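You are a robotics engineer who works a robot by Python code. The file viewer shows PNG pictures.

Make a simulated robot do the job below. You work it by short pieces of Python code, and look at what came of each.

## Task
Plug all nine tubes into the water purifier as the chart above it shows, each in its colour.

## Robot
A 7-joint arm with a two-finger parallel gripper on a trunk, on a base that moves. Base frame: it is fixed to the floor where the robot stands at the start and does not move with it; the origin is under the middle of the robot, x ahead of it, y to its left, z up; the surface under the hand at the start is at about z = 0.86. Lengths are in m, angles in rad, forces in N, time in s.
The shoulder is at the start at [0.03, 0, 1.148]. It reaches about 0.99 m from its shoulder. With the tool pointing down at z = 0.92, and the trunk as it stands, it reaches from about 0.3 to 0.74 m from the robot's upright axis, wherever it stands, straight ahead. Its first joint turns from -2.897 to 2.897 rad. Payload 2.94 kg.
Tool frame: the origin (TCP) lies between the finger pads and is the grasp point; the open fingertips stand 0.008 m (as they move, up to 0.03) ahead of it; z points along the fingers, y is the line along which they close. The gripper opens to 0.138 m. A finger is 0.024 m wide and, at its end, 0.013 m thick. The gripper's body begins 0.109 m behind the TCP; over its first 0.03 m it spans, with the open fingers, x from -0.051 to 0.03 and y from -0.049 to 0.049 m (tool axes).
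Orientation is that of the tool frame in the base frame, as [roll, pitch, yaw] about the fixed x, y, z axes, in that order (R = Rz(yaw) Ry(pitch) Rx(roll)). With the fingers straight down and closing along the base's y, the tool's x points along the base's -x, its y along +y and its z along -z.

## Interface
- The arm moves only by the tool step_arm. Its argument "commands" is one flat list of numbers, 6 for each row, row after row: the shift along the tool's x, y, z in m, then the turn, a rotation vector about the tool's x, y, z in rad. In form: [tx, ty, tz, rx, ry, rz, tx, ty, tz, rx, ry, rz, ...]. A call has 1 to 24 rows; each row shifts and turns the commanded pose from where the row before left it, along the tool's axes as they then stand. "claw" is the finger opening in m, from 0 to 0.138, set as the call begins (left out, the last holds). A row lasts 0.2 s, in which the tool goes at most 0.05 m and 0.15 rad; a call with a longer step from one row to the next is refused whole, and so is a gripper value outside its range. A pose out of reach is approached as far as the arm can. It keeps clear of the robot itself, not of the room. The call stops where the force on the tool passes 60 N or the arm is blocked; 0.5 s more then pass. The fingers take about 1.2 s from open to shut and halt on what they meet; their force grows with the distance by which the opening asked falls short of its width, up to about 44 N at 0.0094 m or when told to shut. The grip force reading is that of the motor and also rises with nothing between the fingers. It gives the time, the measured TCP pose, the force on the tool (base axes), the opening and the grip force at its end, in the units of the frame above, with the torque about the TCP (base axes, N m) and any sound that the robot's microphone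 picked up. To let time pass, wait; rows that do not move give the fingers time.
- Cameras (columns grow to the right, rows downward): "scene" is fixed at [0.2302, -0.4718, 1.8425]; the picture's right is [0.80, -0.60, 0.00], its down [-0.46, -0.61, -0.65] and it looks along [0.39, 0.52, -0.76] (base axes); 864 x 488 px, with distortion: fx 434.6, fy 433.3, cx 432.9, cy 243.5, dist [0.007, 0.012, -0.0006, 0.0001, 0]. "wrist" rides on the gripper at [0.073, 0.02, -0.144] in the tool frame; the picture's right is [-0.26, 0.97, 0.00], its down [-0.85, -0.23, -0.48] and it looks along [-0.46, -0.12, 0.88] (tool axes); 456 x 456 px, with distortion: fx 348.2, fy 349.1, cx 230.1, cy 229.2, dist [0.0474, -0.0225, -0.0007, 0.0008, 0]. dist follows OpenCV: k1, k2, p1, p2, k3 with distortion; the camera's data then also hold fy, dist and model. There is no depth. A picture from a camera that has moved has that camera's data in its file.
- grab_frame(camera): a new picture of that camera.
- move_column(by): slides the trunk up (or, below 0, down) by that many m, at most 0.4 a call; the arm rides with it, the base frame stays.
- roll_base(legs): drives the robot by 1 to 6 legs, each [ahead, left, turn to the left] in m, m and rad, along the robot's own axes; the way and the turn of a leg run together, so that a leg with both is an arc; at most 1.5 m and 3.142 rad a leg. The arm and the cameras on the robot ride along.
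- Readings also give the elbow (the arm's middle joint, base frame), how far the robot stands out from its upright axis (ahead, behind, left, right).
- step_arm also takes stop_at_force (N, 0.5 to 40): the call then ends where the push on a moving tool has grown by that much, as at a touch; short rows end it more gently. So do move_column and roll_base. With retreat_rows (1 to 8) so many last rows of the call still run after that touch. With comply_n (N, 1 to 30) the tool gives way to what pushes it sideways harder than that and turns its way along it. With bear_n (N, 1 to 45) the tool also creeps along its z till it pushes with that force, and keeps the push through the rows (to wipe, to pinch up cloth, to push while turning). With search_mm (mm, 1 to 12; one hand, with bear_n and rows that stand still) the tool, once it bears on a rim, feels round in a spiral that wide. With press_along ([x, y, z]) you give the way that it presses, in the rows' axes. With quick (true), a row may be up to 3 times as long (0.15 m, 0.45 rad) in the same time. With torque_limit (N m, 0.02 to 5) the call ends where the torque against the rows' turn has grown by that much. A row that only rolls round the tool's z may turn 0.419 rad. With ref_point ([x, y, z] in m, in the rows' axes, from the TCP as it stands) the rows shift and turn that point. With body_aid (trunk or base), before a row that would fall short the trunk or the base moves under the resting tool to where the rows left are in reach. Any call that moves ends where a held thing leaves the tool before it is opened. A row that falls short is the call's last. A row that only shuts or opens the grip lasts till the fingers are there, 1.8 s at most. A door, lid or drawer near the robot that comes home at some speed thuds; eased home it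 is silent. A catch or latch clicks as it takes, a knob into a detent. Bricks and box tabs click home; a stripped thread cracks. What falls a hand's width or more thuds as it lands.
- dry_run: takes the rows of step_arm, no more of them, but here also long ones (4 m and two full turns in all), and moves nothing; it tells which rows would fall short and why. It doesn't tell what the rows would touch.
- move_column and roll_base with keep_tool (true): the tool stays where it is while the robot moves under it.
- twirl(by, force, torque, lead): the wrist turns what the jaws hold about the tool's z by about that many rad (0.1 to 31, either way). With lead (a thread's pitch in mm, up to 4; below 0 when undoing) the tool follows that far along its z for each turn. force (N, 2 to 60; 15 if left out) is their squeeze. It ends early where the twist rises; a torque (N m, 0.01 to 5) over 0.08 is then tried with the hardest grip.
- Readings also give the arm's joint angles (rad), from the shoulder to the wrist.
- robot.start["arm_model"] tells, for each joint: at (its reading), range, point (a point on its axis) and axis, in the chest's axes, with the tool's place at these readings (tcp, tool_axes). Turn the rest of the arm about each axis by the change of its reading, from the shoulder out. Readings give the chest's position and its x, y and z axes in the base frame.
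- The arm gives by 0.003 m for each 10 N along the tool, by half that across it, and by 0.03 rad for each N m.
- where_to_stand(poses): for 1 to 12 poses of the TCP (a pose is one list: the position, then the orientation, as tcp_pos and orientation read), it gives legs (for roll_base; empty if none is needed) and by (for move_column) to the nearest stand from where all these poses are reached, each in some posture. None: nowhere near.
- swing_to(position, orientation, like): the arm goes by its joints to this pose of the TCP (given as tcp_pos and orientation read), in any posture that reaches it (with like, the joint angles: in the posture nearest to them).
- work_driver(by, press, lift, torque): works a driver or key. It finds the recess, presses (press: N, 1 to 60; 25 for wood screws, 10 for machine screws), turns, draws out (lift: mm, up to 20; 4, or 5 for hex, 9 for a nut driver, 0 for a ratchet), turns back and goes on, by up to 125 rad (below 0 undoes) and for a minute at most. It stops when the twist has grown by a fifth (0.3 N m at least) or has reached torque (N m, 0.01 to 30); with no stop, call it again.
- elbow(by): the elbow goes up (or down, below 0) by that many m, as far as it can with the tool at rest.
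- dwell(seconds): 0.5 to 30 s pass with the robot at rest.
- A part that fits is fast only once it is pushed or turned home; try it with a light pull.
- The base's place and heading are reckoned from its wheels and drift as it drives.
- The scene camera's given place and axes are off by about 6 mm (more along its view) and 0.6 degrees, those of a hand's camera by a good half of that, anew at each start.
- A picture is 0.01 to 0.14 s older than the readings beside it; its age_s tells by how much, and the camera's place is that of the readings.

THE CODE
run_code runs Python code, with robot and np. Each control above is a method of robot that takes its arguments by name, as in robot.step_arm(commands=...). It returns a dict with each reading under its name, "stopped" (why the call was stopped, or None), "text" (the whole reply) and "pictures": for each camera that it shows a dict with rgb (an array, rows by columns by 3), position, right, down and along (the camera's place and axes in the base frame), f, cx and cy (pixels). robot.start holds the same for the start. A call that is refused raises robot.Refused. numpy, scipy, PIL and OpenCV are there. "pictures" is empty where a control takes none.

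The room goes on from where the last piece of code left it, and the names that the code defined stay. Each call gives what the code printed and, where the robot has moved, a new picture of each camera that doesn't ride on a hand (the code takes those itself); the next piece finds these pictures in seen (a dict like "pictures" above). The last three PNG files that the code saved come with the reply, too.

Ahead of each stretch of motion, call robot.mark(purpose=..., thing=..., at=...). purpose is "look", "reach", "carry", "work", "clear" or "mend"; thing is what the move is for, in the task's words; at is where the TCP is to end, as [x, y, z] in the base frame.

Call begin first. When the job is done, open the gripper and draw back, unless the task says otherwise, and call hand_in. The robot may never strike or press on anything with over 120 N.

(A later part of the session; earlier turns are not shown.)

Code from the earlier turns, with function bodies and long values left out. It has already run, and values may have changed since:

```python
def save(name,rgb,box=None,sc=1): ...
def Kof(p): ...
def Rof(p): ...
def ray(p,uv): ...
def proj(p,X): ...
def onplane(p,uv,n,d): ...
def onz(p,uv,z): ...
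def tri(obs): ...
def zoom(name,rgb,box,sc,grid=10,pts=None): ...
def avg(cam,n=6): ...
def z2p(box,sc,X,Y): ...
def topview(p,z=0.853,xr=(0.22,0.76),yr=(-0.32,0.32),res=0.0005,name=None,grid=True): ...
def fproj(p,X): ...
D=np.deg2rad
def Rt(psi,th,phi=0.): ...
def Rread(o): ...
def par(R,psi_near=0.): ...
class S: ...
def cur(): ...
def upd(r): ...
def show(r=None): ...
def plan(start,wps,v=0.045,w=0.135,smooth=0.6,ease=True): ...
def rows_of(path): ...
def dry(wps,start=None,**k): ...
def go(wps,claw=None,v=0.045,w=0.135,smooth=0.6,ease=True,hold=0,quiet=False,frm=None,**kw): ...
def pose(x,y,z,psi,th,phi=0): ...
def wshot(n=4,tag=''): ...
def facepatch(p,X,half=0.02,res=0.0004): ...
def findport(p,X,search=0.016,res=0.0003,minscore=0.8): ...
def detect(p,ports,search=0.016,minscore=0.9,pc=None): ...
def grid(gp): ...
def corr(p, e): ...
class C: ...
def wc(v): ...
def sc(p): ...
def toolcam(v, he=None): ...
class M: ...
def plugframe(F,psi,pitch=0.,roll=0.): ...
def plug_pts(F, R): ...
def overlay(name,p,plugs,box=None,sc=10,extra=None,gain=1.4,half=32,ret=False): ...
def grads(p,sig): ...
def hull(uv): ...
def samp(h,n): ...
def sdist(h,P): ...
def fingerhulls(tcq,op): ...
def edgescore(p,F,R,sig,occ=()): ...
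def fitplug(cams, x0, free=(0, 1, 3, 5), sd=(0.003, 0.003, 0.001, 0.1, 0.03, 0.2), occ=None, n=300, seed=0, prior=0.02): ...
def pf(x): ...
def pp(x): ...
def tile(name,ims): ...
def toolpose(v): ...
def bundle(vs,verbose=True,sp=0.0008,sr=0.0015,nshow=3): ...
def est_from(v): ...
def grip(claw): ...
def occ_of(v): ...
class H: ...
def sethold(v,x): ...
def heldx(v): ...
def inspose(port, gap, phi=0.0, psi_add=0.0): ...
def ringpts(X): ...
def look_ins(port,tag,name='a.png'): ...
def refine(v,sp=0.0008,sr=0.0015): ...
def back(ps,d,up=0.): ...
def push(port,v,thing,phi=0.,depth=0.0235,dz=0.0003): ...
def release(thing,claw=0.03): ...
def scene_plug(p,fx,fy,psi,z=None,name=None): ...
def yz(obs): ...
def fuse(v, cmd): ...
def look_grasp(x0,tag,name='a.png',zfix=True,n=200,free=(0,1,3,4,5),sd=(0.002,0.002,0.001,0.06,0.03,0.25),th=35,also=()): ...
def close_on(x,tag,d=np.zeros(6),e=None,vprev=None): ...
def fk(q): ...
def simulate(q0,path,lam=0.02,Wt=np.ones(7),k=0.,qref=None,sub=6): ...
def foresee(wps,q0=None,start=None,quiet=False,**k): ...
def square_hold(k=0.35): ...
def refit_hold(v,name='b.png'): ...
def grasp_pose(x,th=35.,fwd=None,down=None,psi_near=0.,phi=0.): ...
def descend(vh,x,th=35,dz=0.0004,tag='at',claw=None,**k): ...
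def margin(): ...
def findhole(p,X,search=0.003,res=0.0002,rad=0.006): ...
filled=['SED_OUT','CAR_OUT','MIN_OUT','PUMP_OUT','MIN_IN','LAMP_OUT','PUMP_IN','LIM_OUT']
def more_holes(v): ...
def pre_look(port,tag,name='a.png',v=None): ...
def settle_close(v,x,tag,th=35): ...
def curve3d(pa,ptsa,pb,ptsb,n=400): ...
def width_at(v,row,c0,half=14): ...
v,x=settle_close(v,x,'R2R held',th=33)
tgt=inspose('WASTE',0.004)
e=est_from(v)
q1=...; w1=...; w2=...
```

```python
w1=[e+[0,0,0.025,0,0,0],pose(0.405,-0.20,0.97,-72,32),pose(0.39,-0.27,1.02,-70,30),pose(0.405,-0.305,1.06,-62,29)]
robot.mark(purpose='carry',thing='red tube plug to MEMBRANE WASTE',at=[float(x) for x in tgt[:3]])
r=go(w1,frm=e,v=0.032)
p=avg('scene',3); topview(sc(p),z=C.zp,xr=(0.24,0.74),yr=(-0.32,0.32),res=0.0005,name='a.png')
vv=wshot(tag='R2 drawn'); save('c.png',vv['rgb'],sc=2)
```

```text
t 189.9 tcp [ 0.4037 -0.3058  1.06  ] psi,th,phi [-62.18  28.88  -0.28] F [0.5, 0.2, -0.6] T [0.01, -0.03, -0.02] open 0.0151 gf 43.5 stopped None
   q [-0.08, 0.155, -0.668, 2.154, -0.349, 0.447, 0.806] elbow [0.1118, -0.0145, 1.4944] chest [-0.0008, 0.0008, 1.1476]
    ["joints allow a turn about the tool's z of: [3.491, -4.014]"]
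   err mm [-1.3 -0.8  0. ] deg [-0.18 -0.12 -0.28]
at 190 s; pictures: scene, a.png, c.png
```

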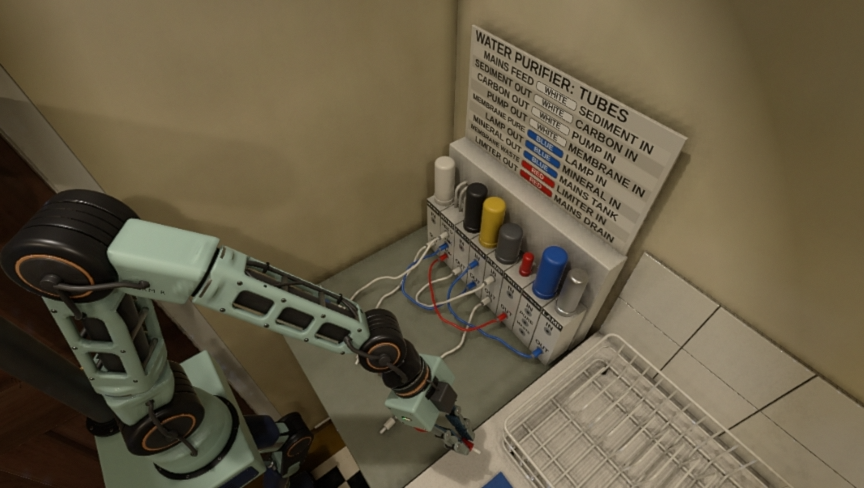

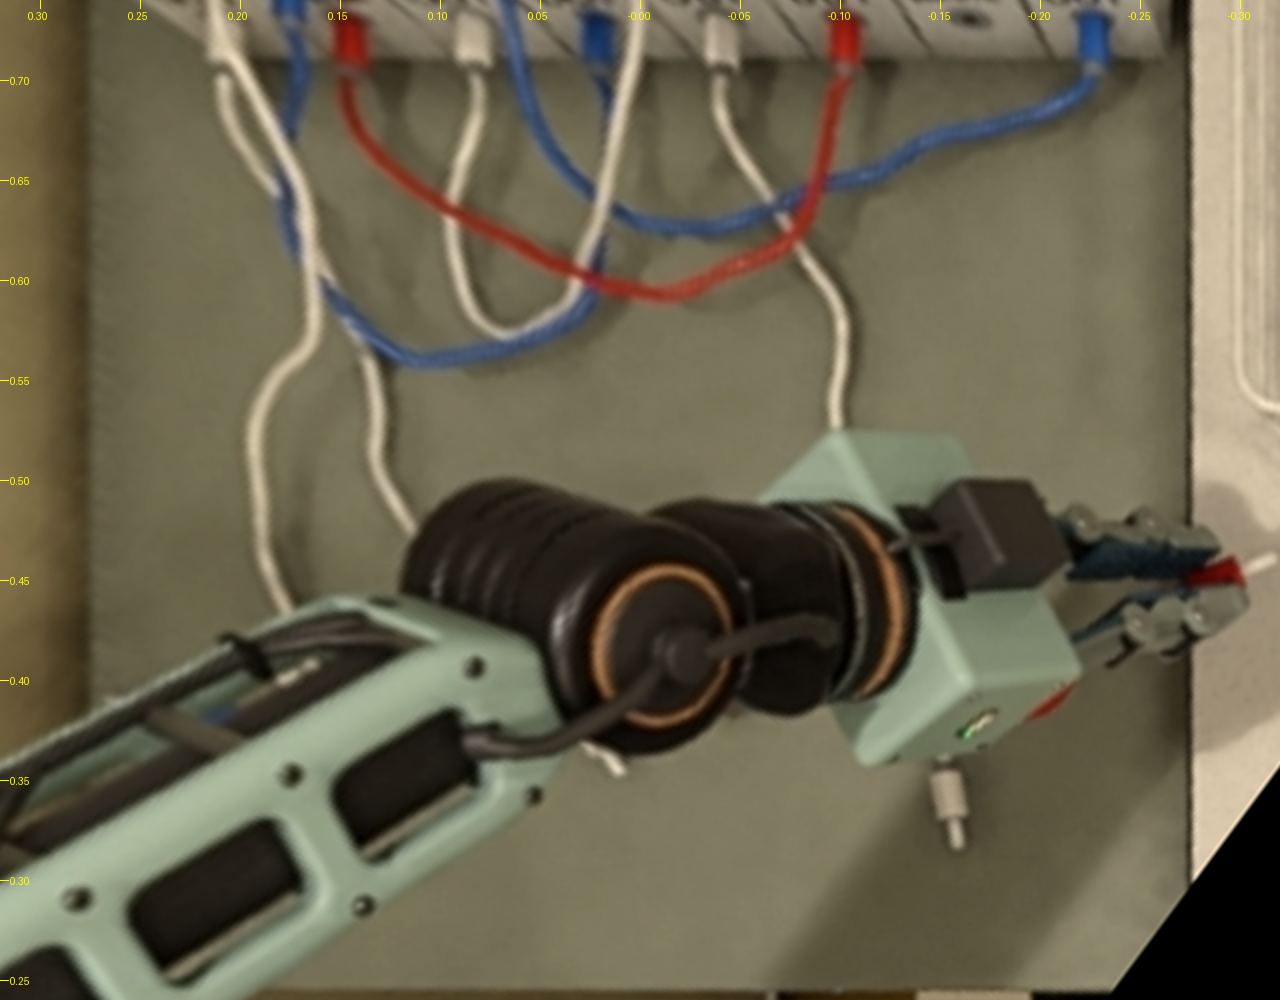

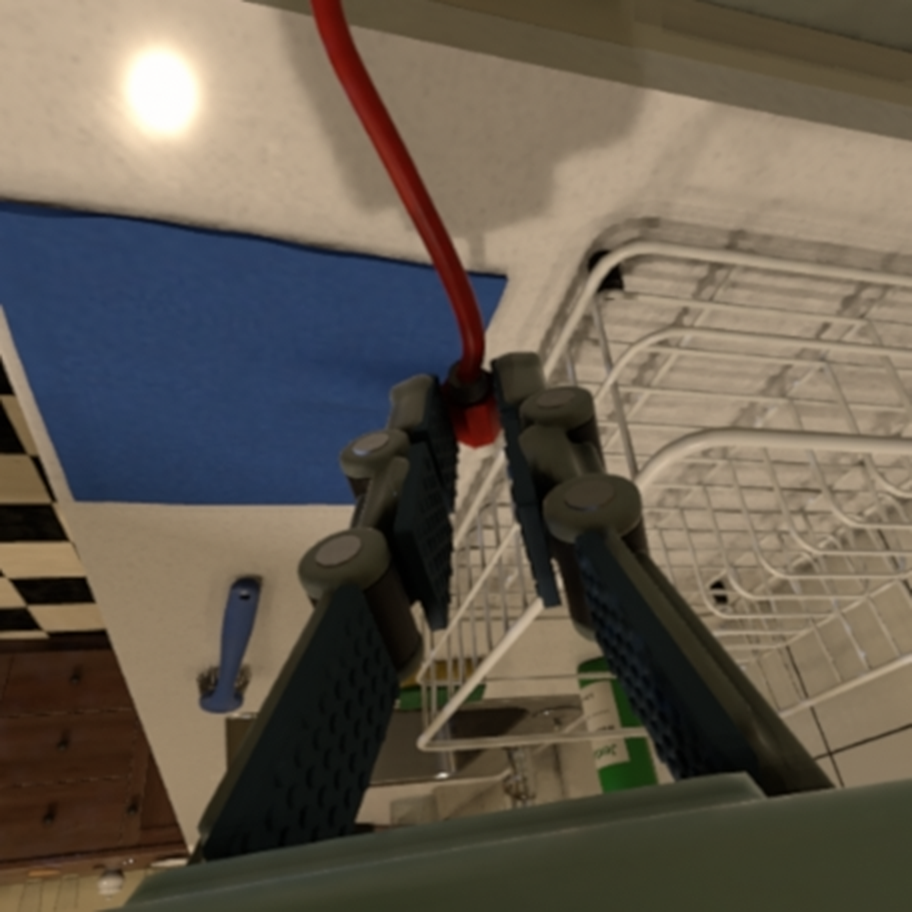

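```python
w2=[pose(0.52,-0.25,1.07,-30,30),pose(0.625,-0.18,1.01,-3,35),tgt+[-0.005,0,0.03,0,0,0],tgt+[-0.001,0,0.008,0,0,0],tgt]
r=go(w2,frm=S.cmd,v=0.036)
v=pre_look('WASTE','WASTE pre')
p=avg('scene',3); topview(sc(p),z=C.zp,xr=(0.24,0.74),yr=(-0.32,0.32),res=0.0005,name='c.png')
```

```text
t 193.2 tcp [ 0.6667 -0.1742  0.9211] psi,th,phi [ 1.5  36.04  0.12] F [0.4, 0.2, 0.2] T [0.01, 0.0, -0.04] open 0.0151 gf 43.6 stopped None
   q [0.62, 0.752, 0.347, 1.749, 0.325, 0.099, -0.773] elbow [0.2569, -0.1467, 1.387] chest [-0.001, 0.0008, 1.1476]
    ["joints allow a turn about the tool's z of: [4.538, -3.665]"]
   err mm [ 0.5 -0.1 -0.6] deg [-0.08 -0.12  0.12]
['PURE'] front [ 0.6938 -0.1743  0.9007] yaw,pitch,roll [ 0.1  0.  -7.7] tip-port mm [-4.4  0.3  1.2]
at 193 s; pictures: scene, a.png, c.png
```

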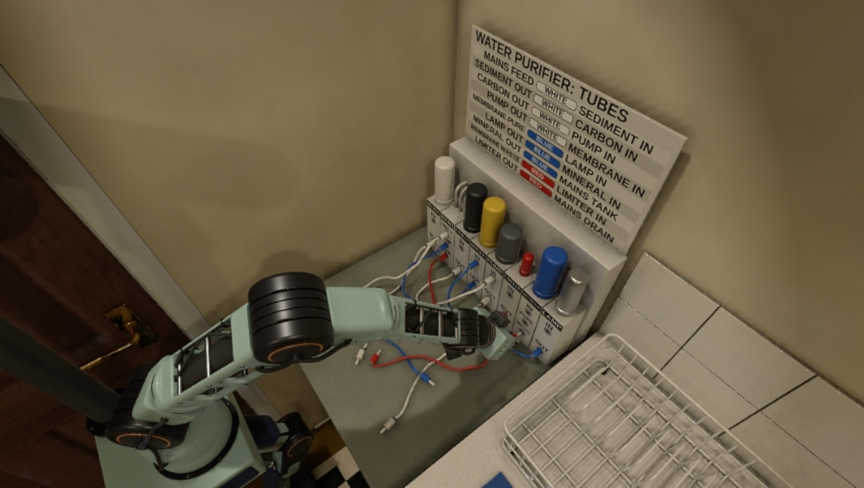

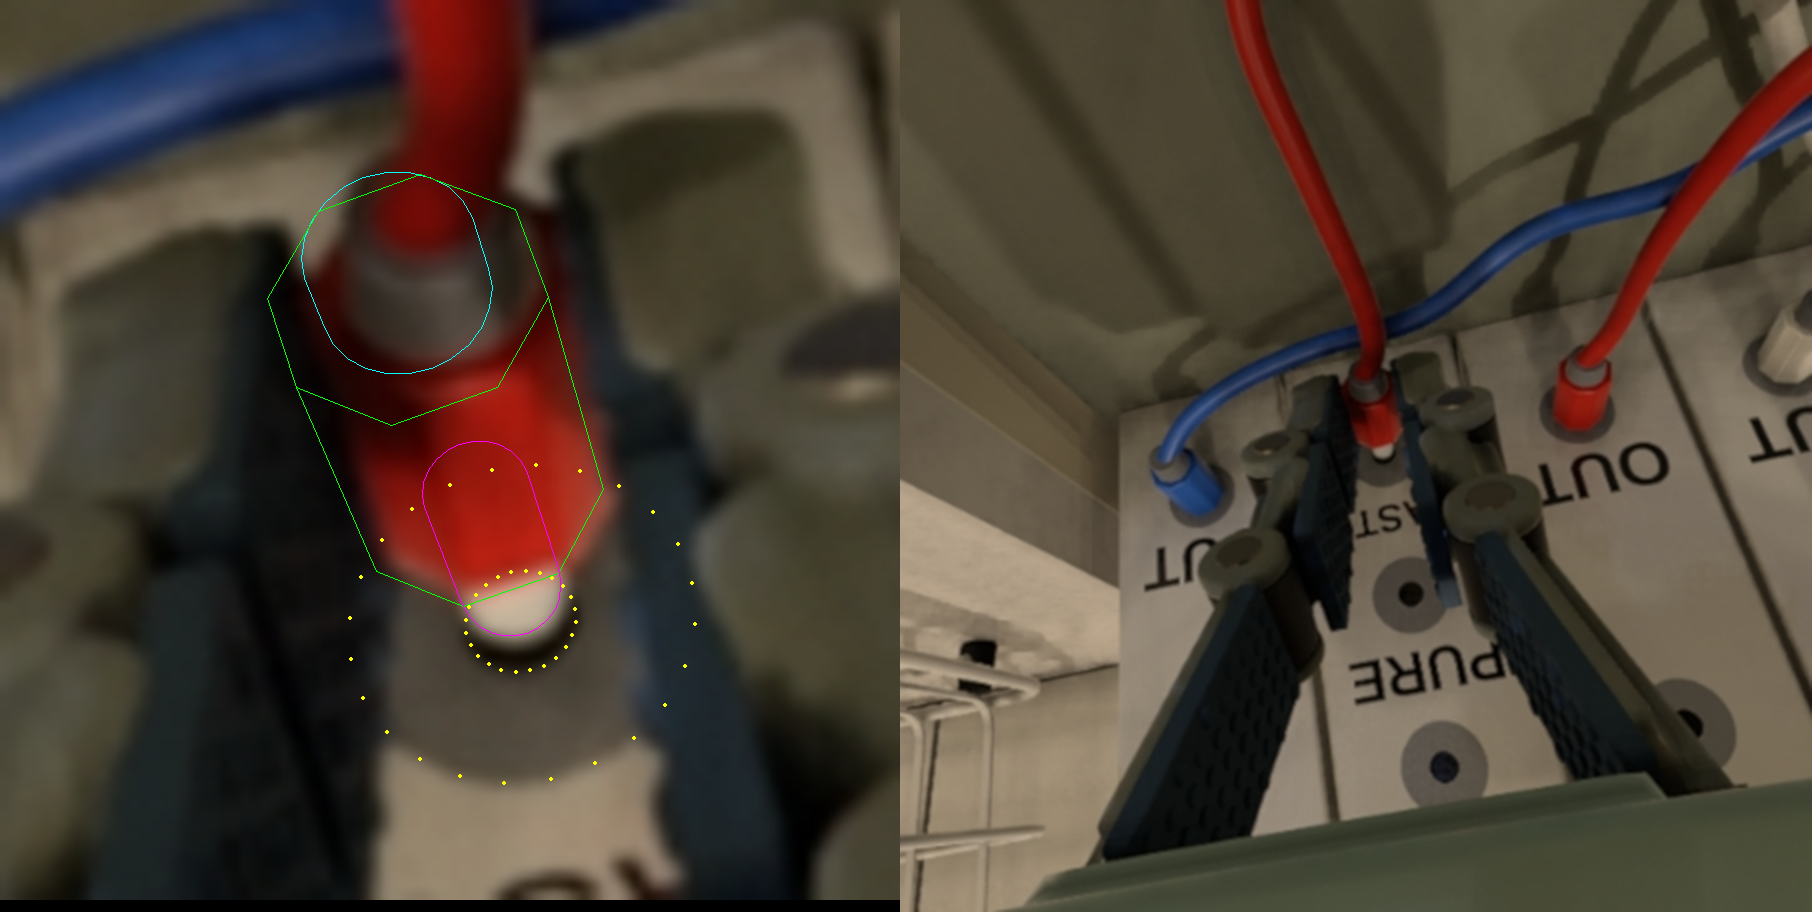

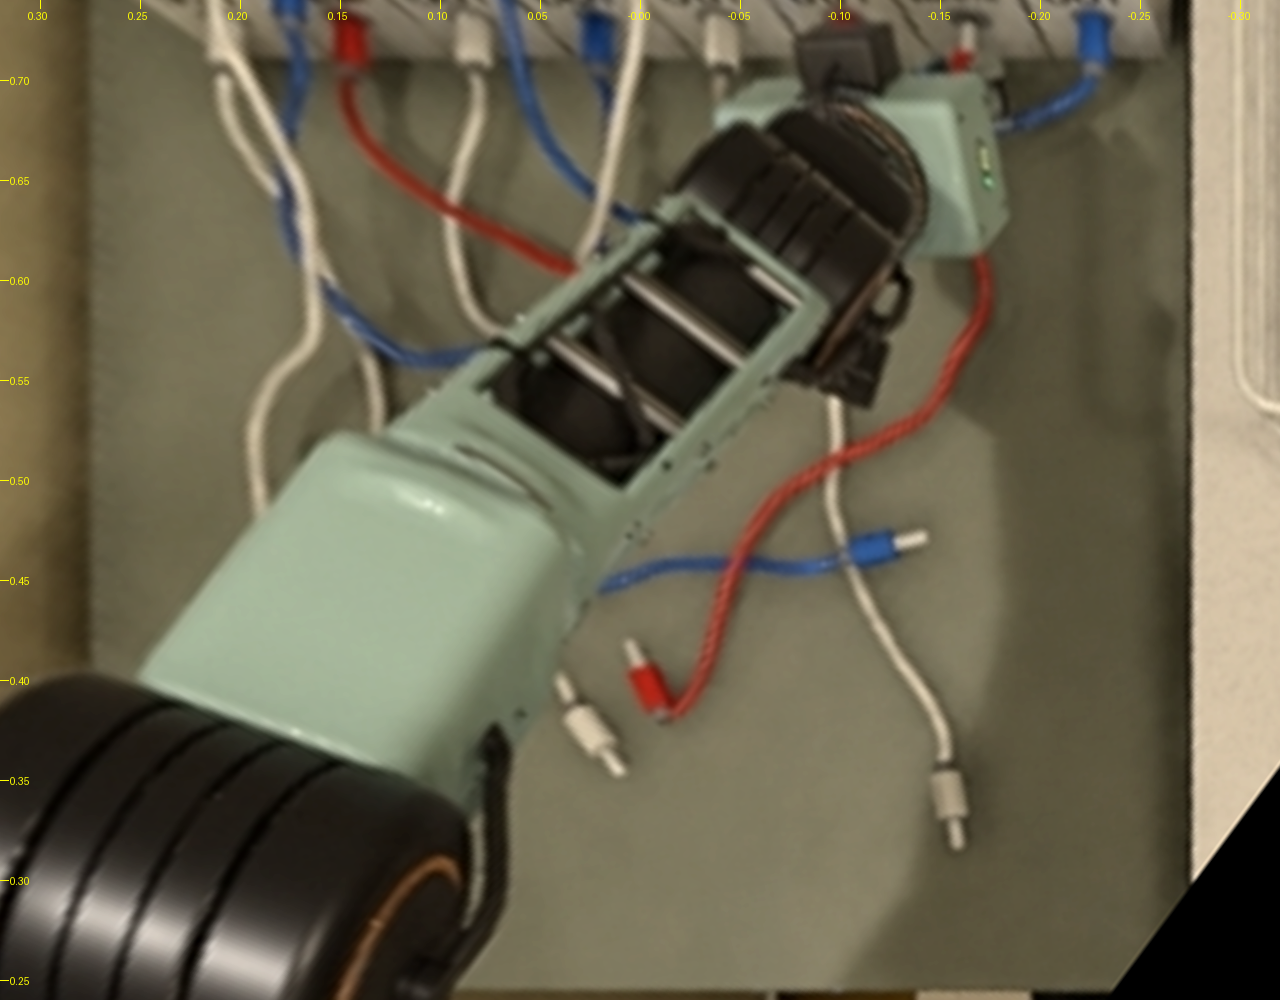

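```python
refit_hold(v); margin()
v=pre_look('WASTE','WASTE pre',v=v)
print(np.round(inspose('WASTE',0.004)-est_from(v),4))
```

```text
refit front [ 0.6938 -0.1735  0.9009] yaw,pitch,roll [-2.7  0.9 -7.5] 3.37 was front [ 0.6938 -0.1743  0.9007] yaw,pitch,roll [ 0.1  0.  -7.7]
in hand: front [-0.0096 -0.0005  0.0344] axis [-0.814 -0.075  0.575] tilt 35.2 side -4.3
body front ahead of pad corner: 2.4 mm
['PURE'] front [ 0.6938 -0.1741  0.9009] yaw,pitch,roll [-0.5  0.9 -7.6] tip-port mm [-4.5  0.3  1.7]
[ 0.0008 -0.0006 -0.001   0.0089 -0.0166 -0.0017]
at 193 s; pictures: b.png, a.png
```

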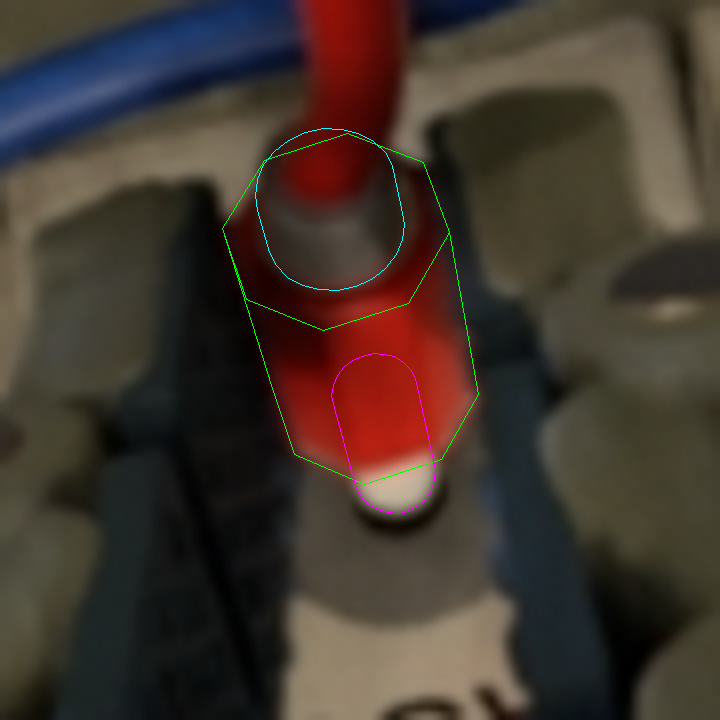

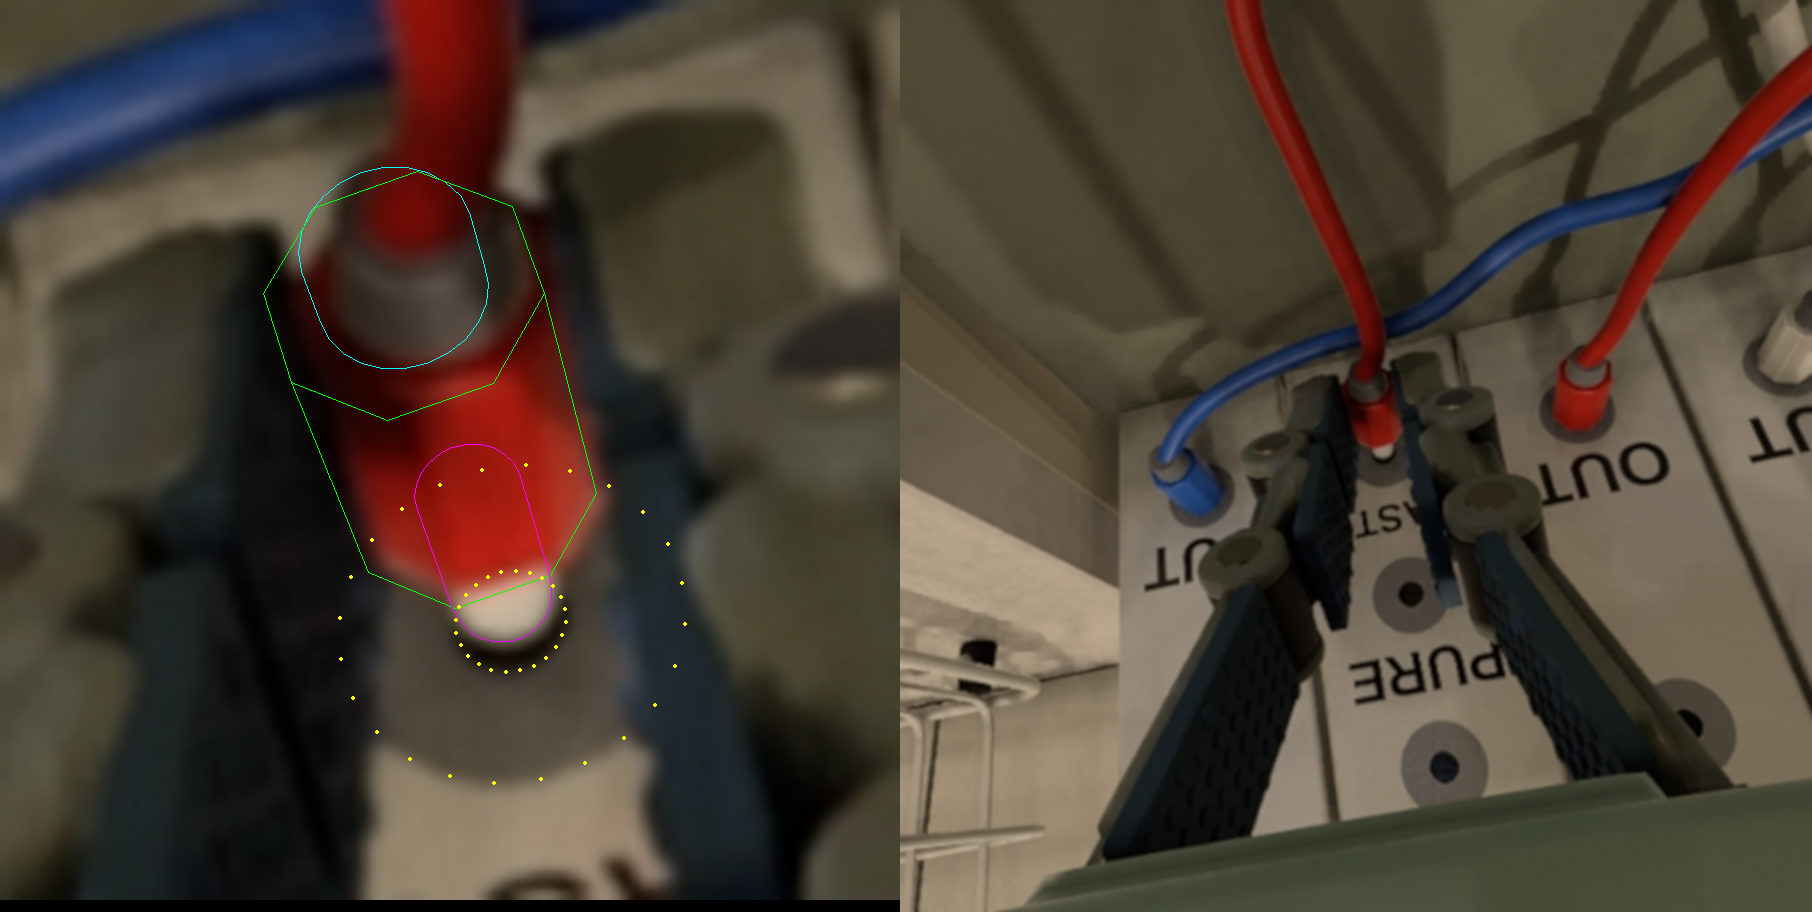

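```python
ok=push('WASTE',v,'red tube plug into MEMBRANE WASTE',dz=0.0003)
if ok:
    release('red tube plug'); filled.append('WASTE')
    p=avg('scene',4); topview(sc(p),z=C.zp,xr=(0.30,0.56),yr=(-0.2,0.1),res=0.0003,name='c.png')
    vv=wshot(tag='WASTE done'); save('b.png',vv['rgb'],sc=2)
```

```text
t 195.2 tcp [ 0.6863 -0.1746  0.9234] psi,th,phi [ 1.93 34.03  0.27] F [-19.6, -0.6, 6.5] T [-0.01, 0.33, -0.03] open 0.0151 gf 43.5 stopped None
   q [0.518, 0.785, 0.244, 1.632, 0.318, 0.204, -0.719] elbow [0.2746, -0.1312, 1.3768] chest [-0.0012, -0.0002, 1.147]
    ["joints allow a turn about the tool's z of: [4.363, -3.491]", 'heard: snap']
   err mm [-7.7 -0.1  1.1] deg [-0.22 -1.21  0.27]
snap True tip-port mm [15.3 -0.2  0.5]
t 196.2 tcp [ 0.6858 -0.1744  0.923 ] psi,th,phi [ 1.77 35.29 -0.21] F [4.0, -2.1, 1.6] T [-0.03, 0.02, -0.05] open 0.0151 gf 43.8 stopped None
   q [0.548, 0.777, 0.279, 1.667, 0.318, 0.157, -0.737] elbow [0.2702, -0.1348, 1.3804] chest [0.0008, -0.0003, 1.1472]
    ["joints allow a turn about the tool's z of: [4.538, -3.491]"]
   err mm [4.1 0.1 0.7] deg [-0.38  0.05 -0.21]
after pull: tip-port mm [15.3 -0.3  1.1]
released 0.0296 [-0.7, -0.1, 0.3]
at 197 s; pictures: scene, c.png, b.png
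```

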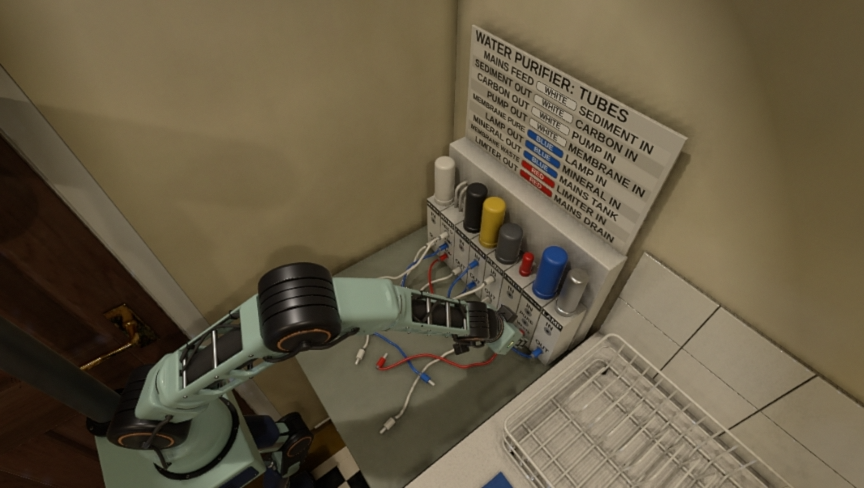

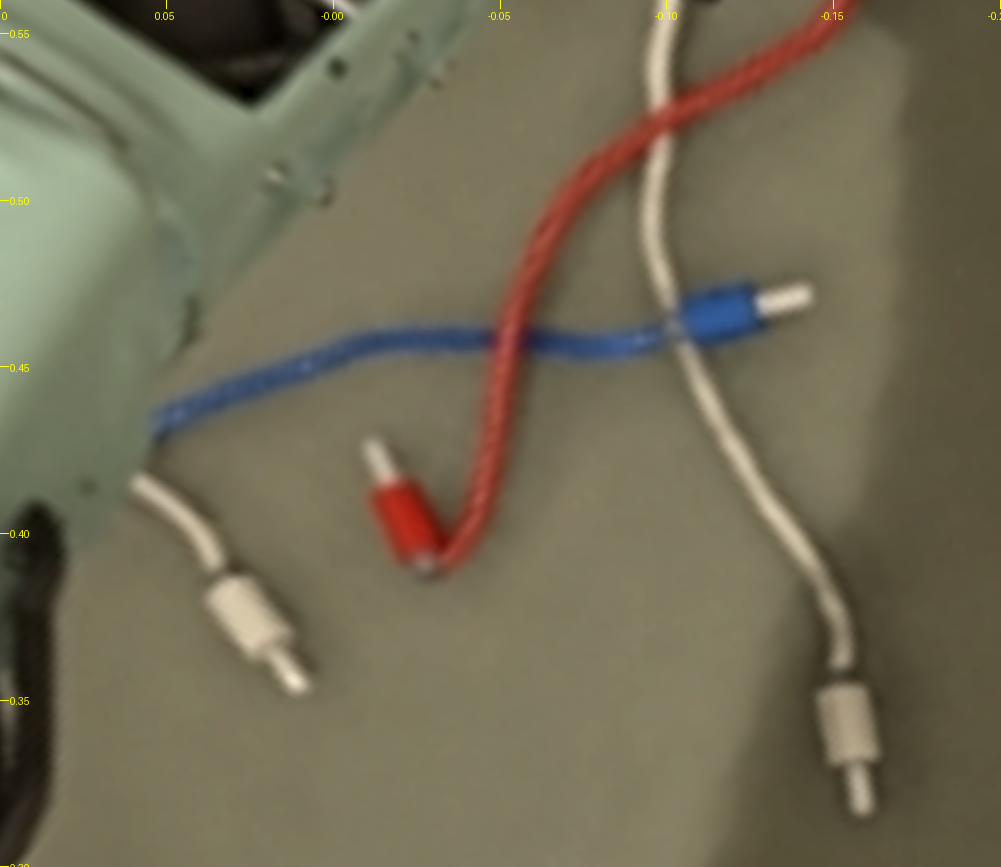

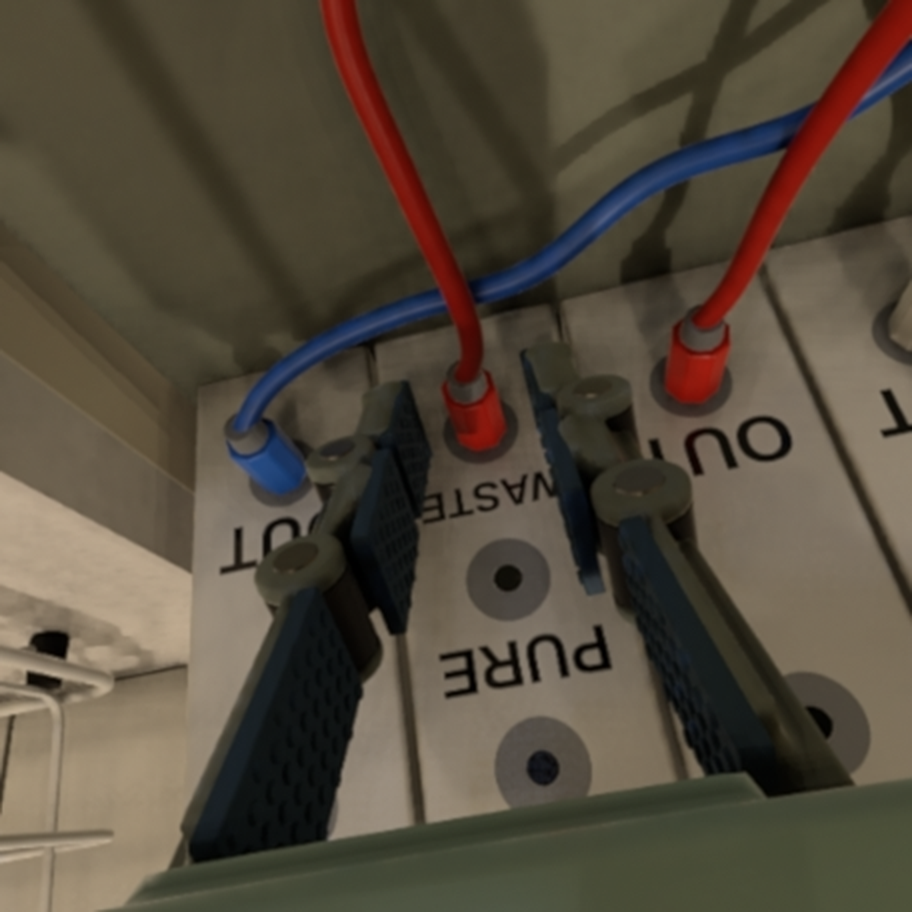

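```python
xs=scene_plug(p,0.414,-0.017,27,name='a.png')
x0=xs.copy(); x0[0]-=0.002
topview(sc(p),z=C.zp,xr=(0.37,0.47),yr=(-0.08,0.02),res=0.0001,name='b.png')
e=S.cmd.copy(); e=cur()
g=grasp_pose(x0,35); gy=g.copy()
def yawed(x,dpsi,th=35,fw=0.0):
    # grasp pose for the plug turned by dpsi about its body centre
    a=np.array([np.cos(x[3]),np.sin(x[3]),0]); c=x[:3]-0.011*a; y=np.array(x,float); y[3]+=D(dpsi)
    y[:3]=c+(0.011+fw)*np.array([np.cos(y[3]),np.sin(y[3]),0]); return grasp_pose(y,th,psi_near=x[3])
gy=yawed(x0,25); hov=back(gy,0.012,0.02)
wp=[back(e,0.04,0.005),pose(0.55,-0.12,0.99,20,30),pose(0.42,-0.055,0.96,45,33),hov]
foresee(wp+[gy],start=e); r=dry(wp+[gy],start=e); print(hov,gy)
```

```text
scene fit front [ 0.4134 -0.0177  0.8679] yaw,pitch,roll [26.6  0.   0. ] 3.29
11 rows; elbow y -0.25..-0.13 zmin 1.38; wrist y -0.18..-0.16 xmax 0.53; cam xmax 0.53 y -0.16..-0.15 zmin 0.965; err 0.0019; max dq 0.17 
    margins [1.41 1.28 1.52 0.13 2.51 1.67 1.28] end q [ 1.38  0.75  0.93  2.43  0.21  0.16 -1.72] elbow [ 0.11 -0.25  1.4 ]
11 rows; every row is in reach
[ 0.3869731  -0.04107572  0.9211436   0.90043192  0.61086524  0.        ] [ 0.39124926 -0.0356823   0.89131377  0.90043192  0.61086524  0.        ]
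at 197 s; pictures: scene, a.png, b.png
```

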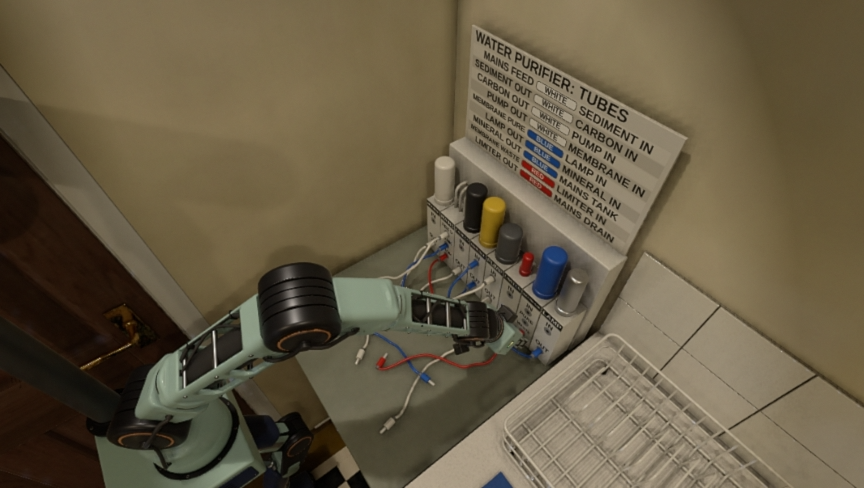

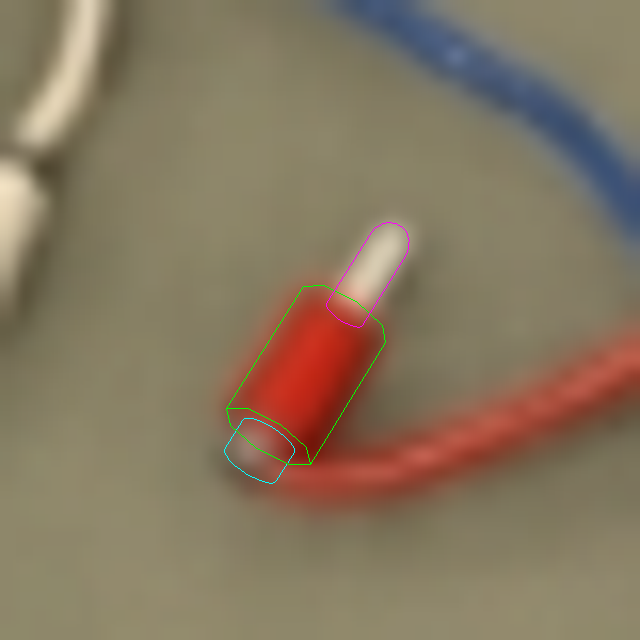

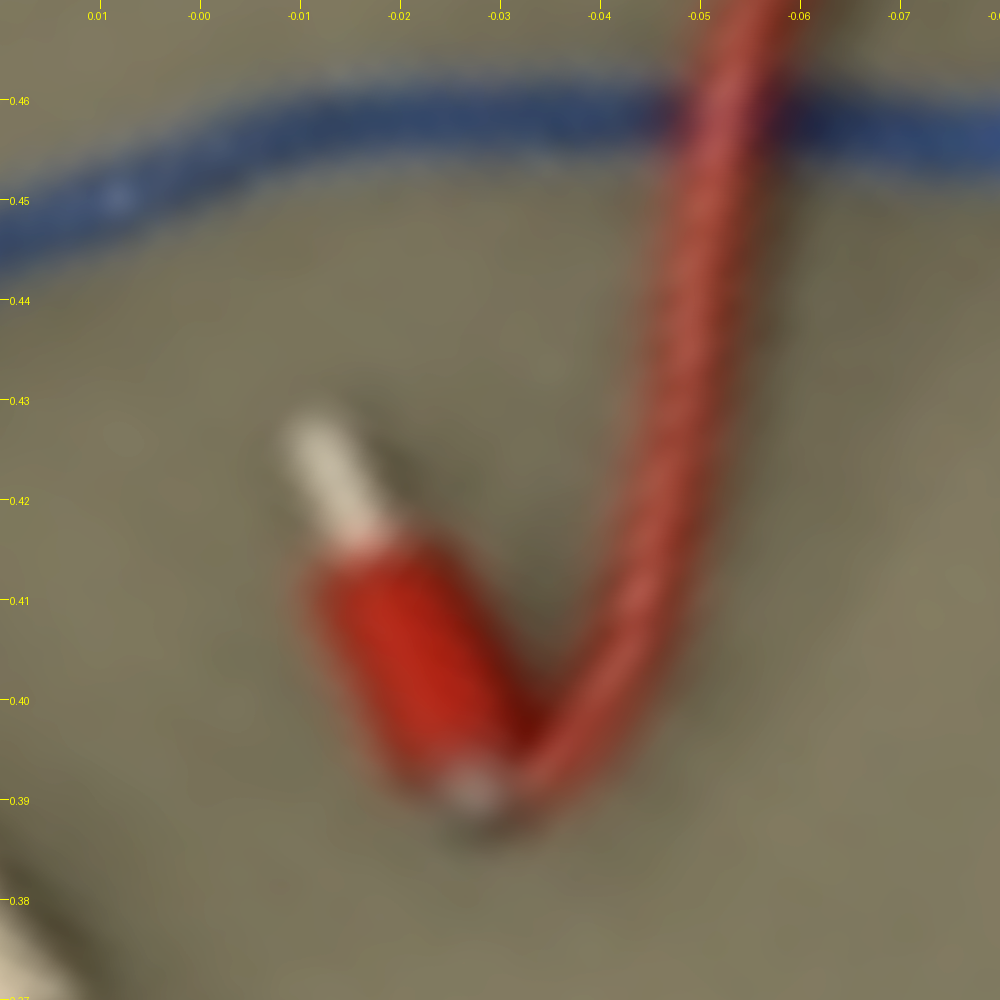

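```python
def kpose(K,psi,th):
    # tool pose whose lowest pad corner (mid between the fingers) is at K
    R=Rt(D(psi),D(th),0); return np.r_[np.array(K)-R@[0.012,0,0.0268],D(psi),D(th),0]
def ax(psi): return np.array([np.cos(D(psi)),np.sin(D(psi)),0])
def lf(psi): return np.array([-np.sin(D(psi)),np.cos(D(psi)),0])
g=grasp_pose(x0,35); print('corner at normal grasp',g[:3]+Rt(*g[3:])@[0.012,0,0.0268]-x0[:3])
p0=np.rad2deg(x0[3]); P=x0[:3]-0.027*ax(p0); P[2]=C.zp-0.0040
K0=P+0.020*ax(p0)+0.003*lf(p0)
hov=kpose(K0+[0,0,0.028],p0+3,20)
sw=[kpose(K0,p0+3,20)]+[kpose(P+0.020*ax(a)+0.006*lf(a),a,t) for a,t in((45,23),(60,28),(75,33))]+[kpose(P+0.005*ax(75),75,33)]
wp=[back(e,0.04,0.005),pose(0.55,-0.12,0.99,12,27),pose(0.435,-0.04,0.96,27,21),hov]
q1=foresee(wp,start=e); foresee(sw,q0=q1,start=hov,v=0.01); r=dry(wp+sw,start=e); print(hov)
```

```text
corner at normal grasp [-0.01972629 -0.00987429 -0.0054    ]
10 rows; elbow y -0.13..-0.07 zmin 1.38; wrist y -0.18..-0.06 xmax 0.53; cam xmax 0.53 y -0.16..-0.06 zmin 0.996; err 0.0019; max dq 0.10 
    margins [2.09 1.28 1.98 0.11 2.51 1.67 1.93] end q [ 0.75  0.33  0.58  2.46  0.35  0.16 -1.07] elbow [ 0.15 -0.08  1.48]
12 rows; elbow y -0.25..-0.08 zmin 1.39; wrist y -0.17..-0.06 xmax 0.35; cam xmax 0.33 y -0.17..-0.06 zmin 0.972; err 0.0000; max dq 0.11 
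    margins [1.58 1.27 1.65 0.1  2.52 1.53 1.26] end q [ 1.28  0.79  0.91  2.26 -0.07  0.48 -1.74] elbow [ 0.13 -0.25  1.39]
17 rows; every row is in reach
[ 0.4056324  -0.01715814  0.92116558  0.51645949  0.34906585  0.        ]
at 197 s; pictures: scene
```

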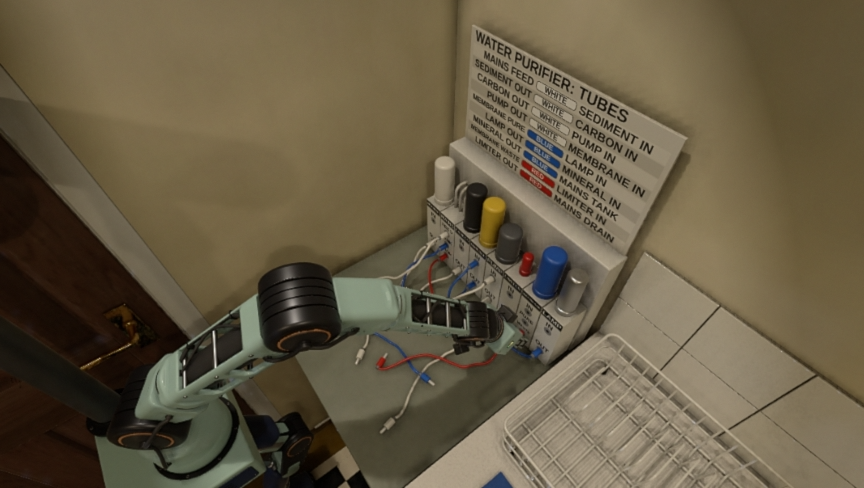

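```python
robot.mark(purpose='reach',thing='red tube, free plug',at=[float(x) for x in sw[-1][:3]])
r=go(wp,frm=e,claw=0.024)
v,x=look_grasp(x0,'R2L hover',th=35)
topview(wc(v),z=C.zp-0.001,xr=(0.35,0.46),yr=(-0.07,0.04),res=0.00011,name='b.png')
```

```text
t 199.8 tcp [ 0.3987 -0.0199  0.9212] psi,th,phi [29.67 20.05  0.35] F [-0.3, 0.0, 0.6] T [0.01, 0.0, 0.01] open 0.0235 gf 0.3 stopped None
   q [0.812, 0.328, 0.627, 2.47, 0.337, 0.159, -1.082] elbow [0.1405, -0.09, 1.4789] chest [0.0004, -0.0001, 1.1472]
    ["joints allow a turn about the tool's z of: [4.887, -3.491]"]
   err mm [-6.9 -2.7  0. ] deg [0.08 0.05 0.35]
[] front [ 0.4128 -0.0167  0.8679] yaw,pitch,roll [23.9 -1.1 -5.4] 3.01
correction mm [-13.5  -8.7 -29.6] [-5.7 15.  -0.3]
at 200 s; pictures: scene, a.png, b.png
```

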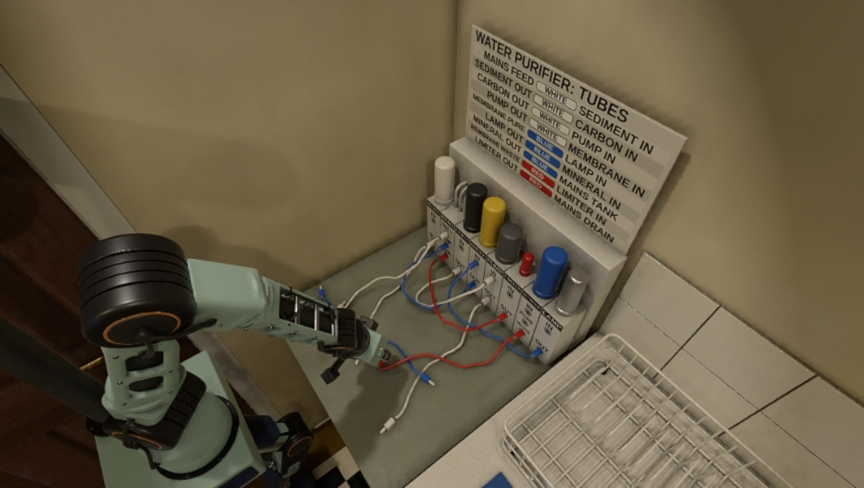

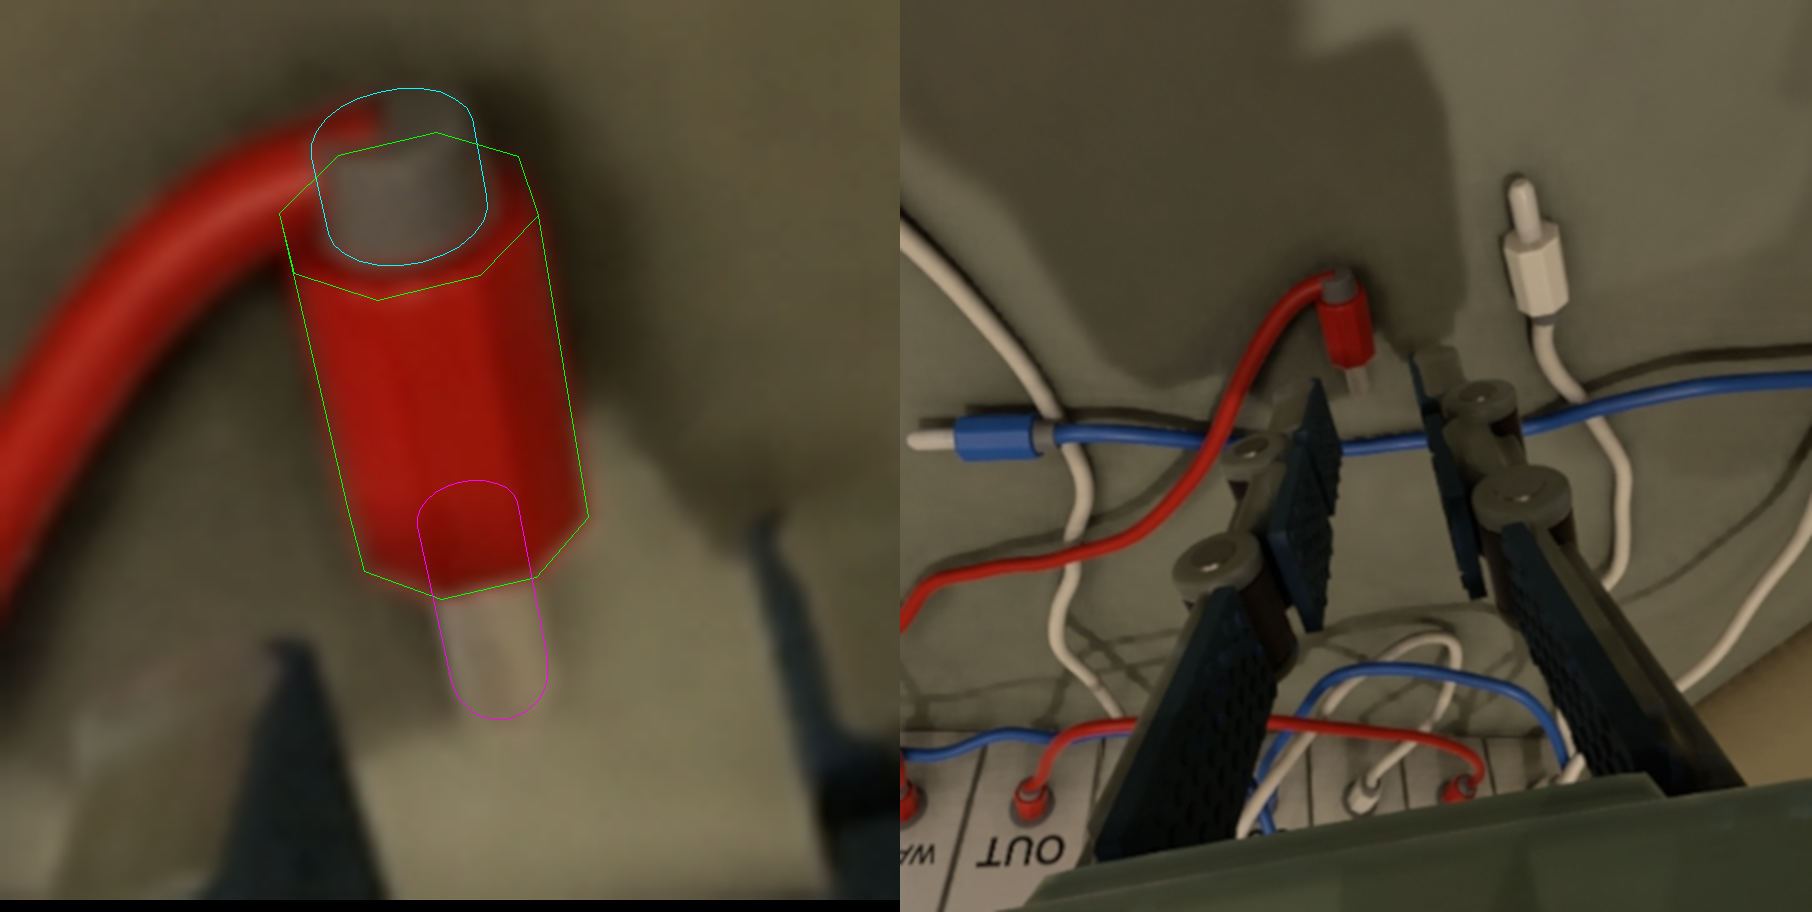

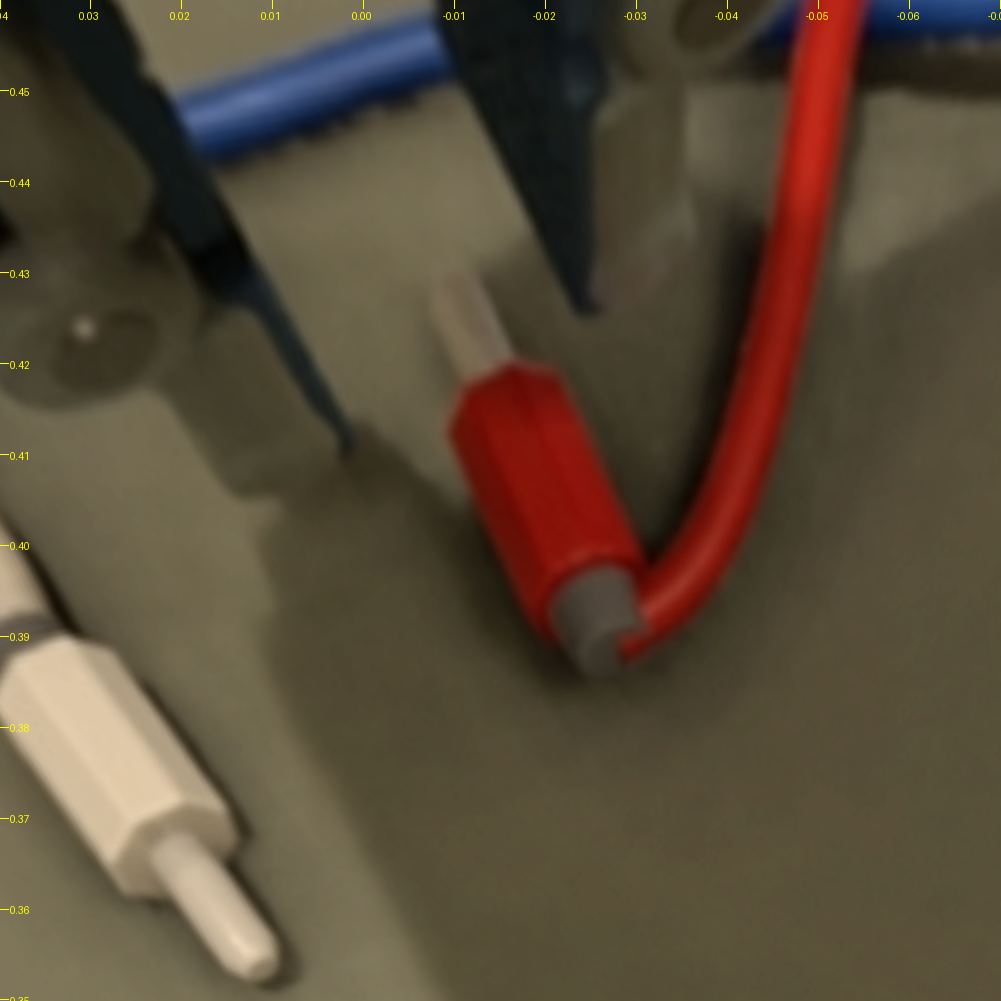

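```python
e=est_from(v); p0=np.rad2deg(x[3]); P=x[:3]-0.027*ax(p0); P[2]=C.zp-0.0035
K0=P+0.024*ax(p0)+0.003*lf(p0)
sw=[kpose(K0+[0,0,0.01],p0+2,20),kpose(K0,p0+2,20)]+[kpose(P+rr*ax(a)+0.005*lf(a),a,t) for a,t,rr in((40,23,0.023),(55,28,0.021),(71,33,0.019))]+[kpose(P+0.016*ax(71)+0.001*lf(71),71,33)]
foresee(sw,start=e,v=0.01)
r=go(sw,frm=e,v=0.012,smooth=0.3)
xe=x.copy(); xe[:2]=(P+0.026*ax(70))[:2]; xe[3]=D(70)
v,x=look_grasp(xe,'R2L swung',th=33,sd=(0.004,0.004,0.001,0.15,0.03,0.3),n=400)
topview(wc(v),z=C.zp-0.001,xr=(0.35,0.46),yr=(-0.07,0.04),res=0.00011,name='b.png')
```

```text
11 rows; elbow y -0.25..-0.09 zmin 1.39; wrist y -0.16..-0.06 xmax 0.34; cam xmax 0.32 y -0.15..-0.05 zmin 0.973; err 0.0026; max dq 0.14 
    margins [1.58 1.28 1.63 0.1  2.52 1.6  1.36] end q [ 1.28  0.78  0.93  2.3  -0.09  0.4  -1.64] elbow [ 0.13 -0.25  1.39]
t 202.3 tcp [ 0.3907 -0.0142  0.8931] psi,th,phi [71.28 33.12  0.12] F [0.5, 1.0, 0.9] T [-0.04, 0.01, 0.0] open 0.0235 gf 0.3 stopped None
   q [1.288, 0.789, 0.944, 2.307, -0.108, 0.407, -1.623] elbow [0.1303, -0.2502, 1.385] chest [0.0004, -0.0001, 1.1472]
    ["joints allow a turn about the tool's z of: [5.76, -2.269]"]
   err mm [-0.2  2.3 -0.3] deg [0.28 0.12 0.12]
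[] front [ 0.3943 -0.0069  0.8679] yaw,pitch,roll [73.5 -0.8  5.6] 3.34
correction mm [ -3.8 -17.   -1.7] [ 2.3 -0.1 -0.1]
at 202 s; pictures: scene, a.png, b.png
```

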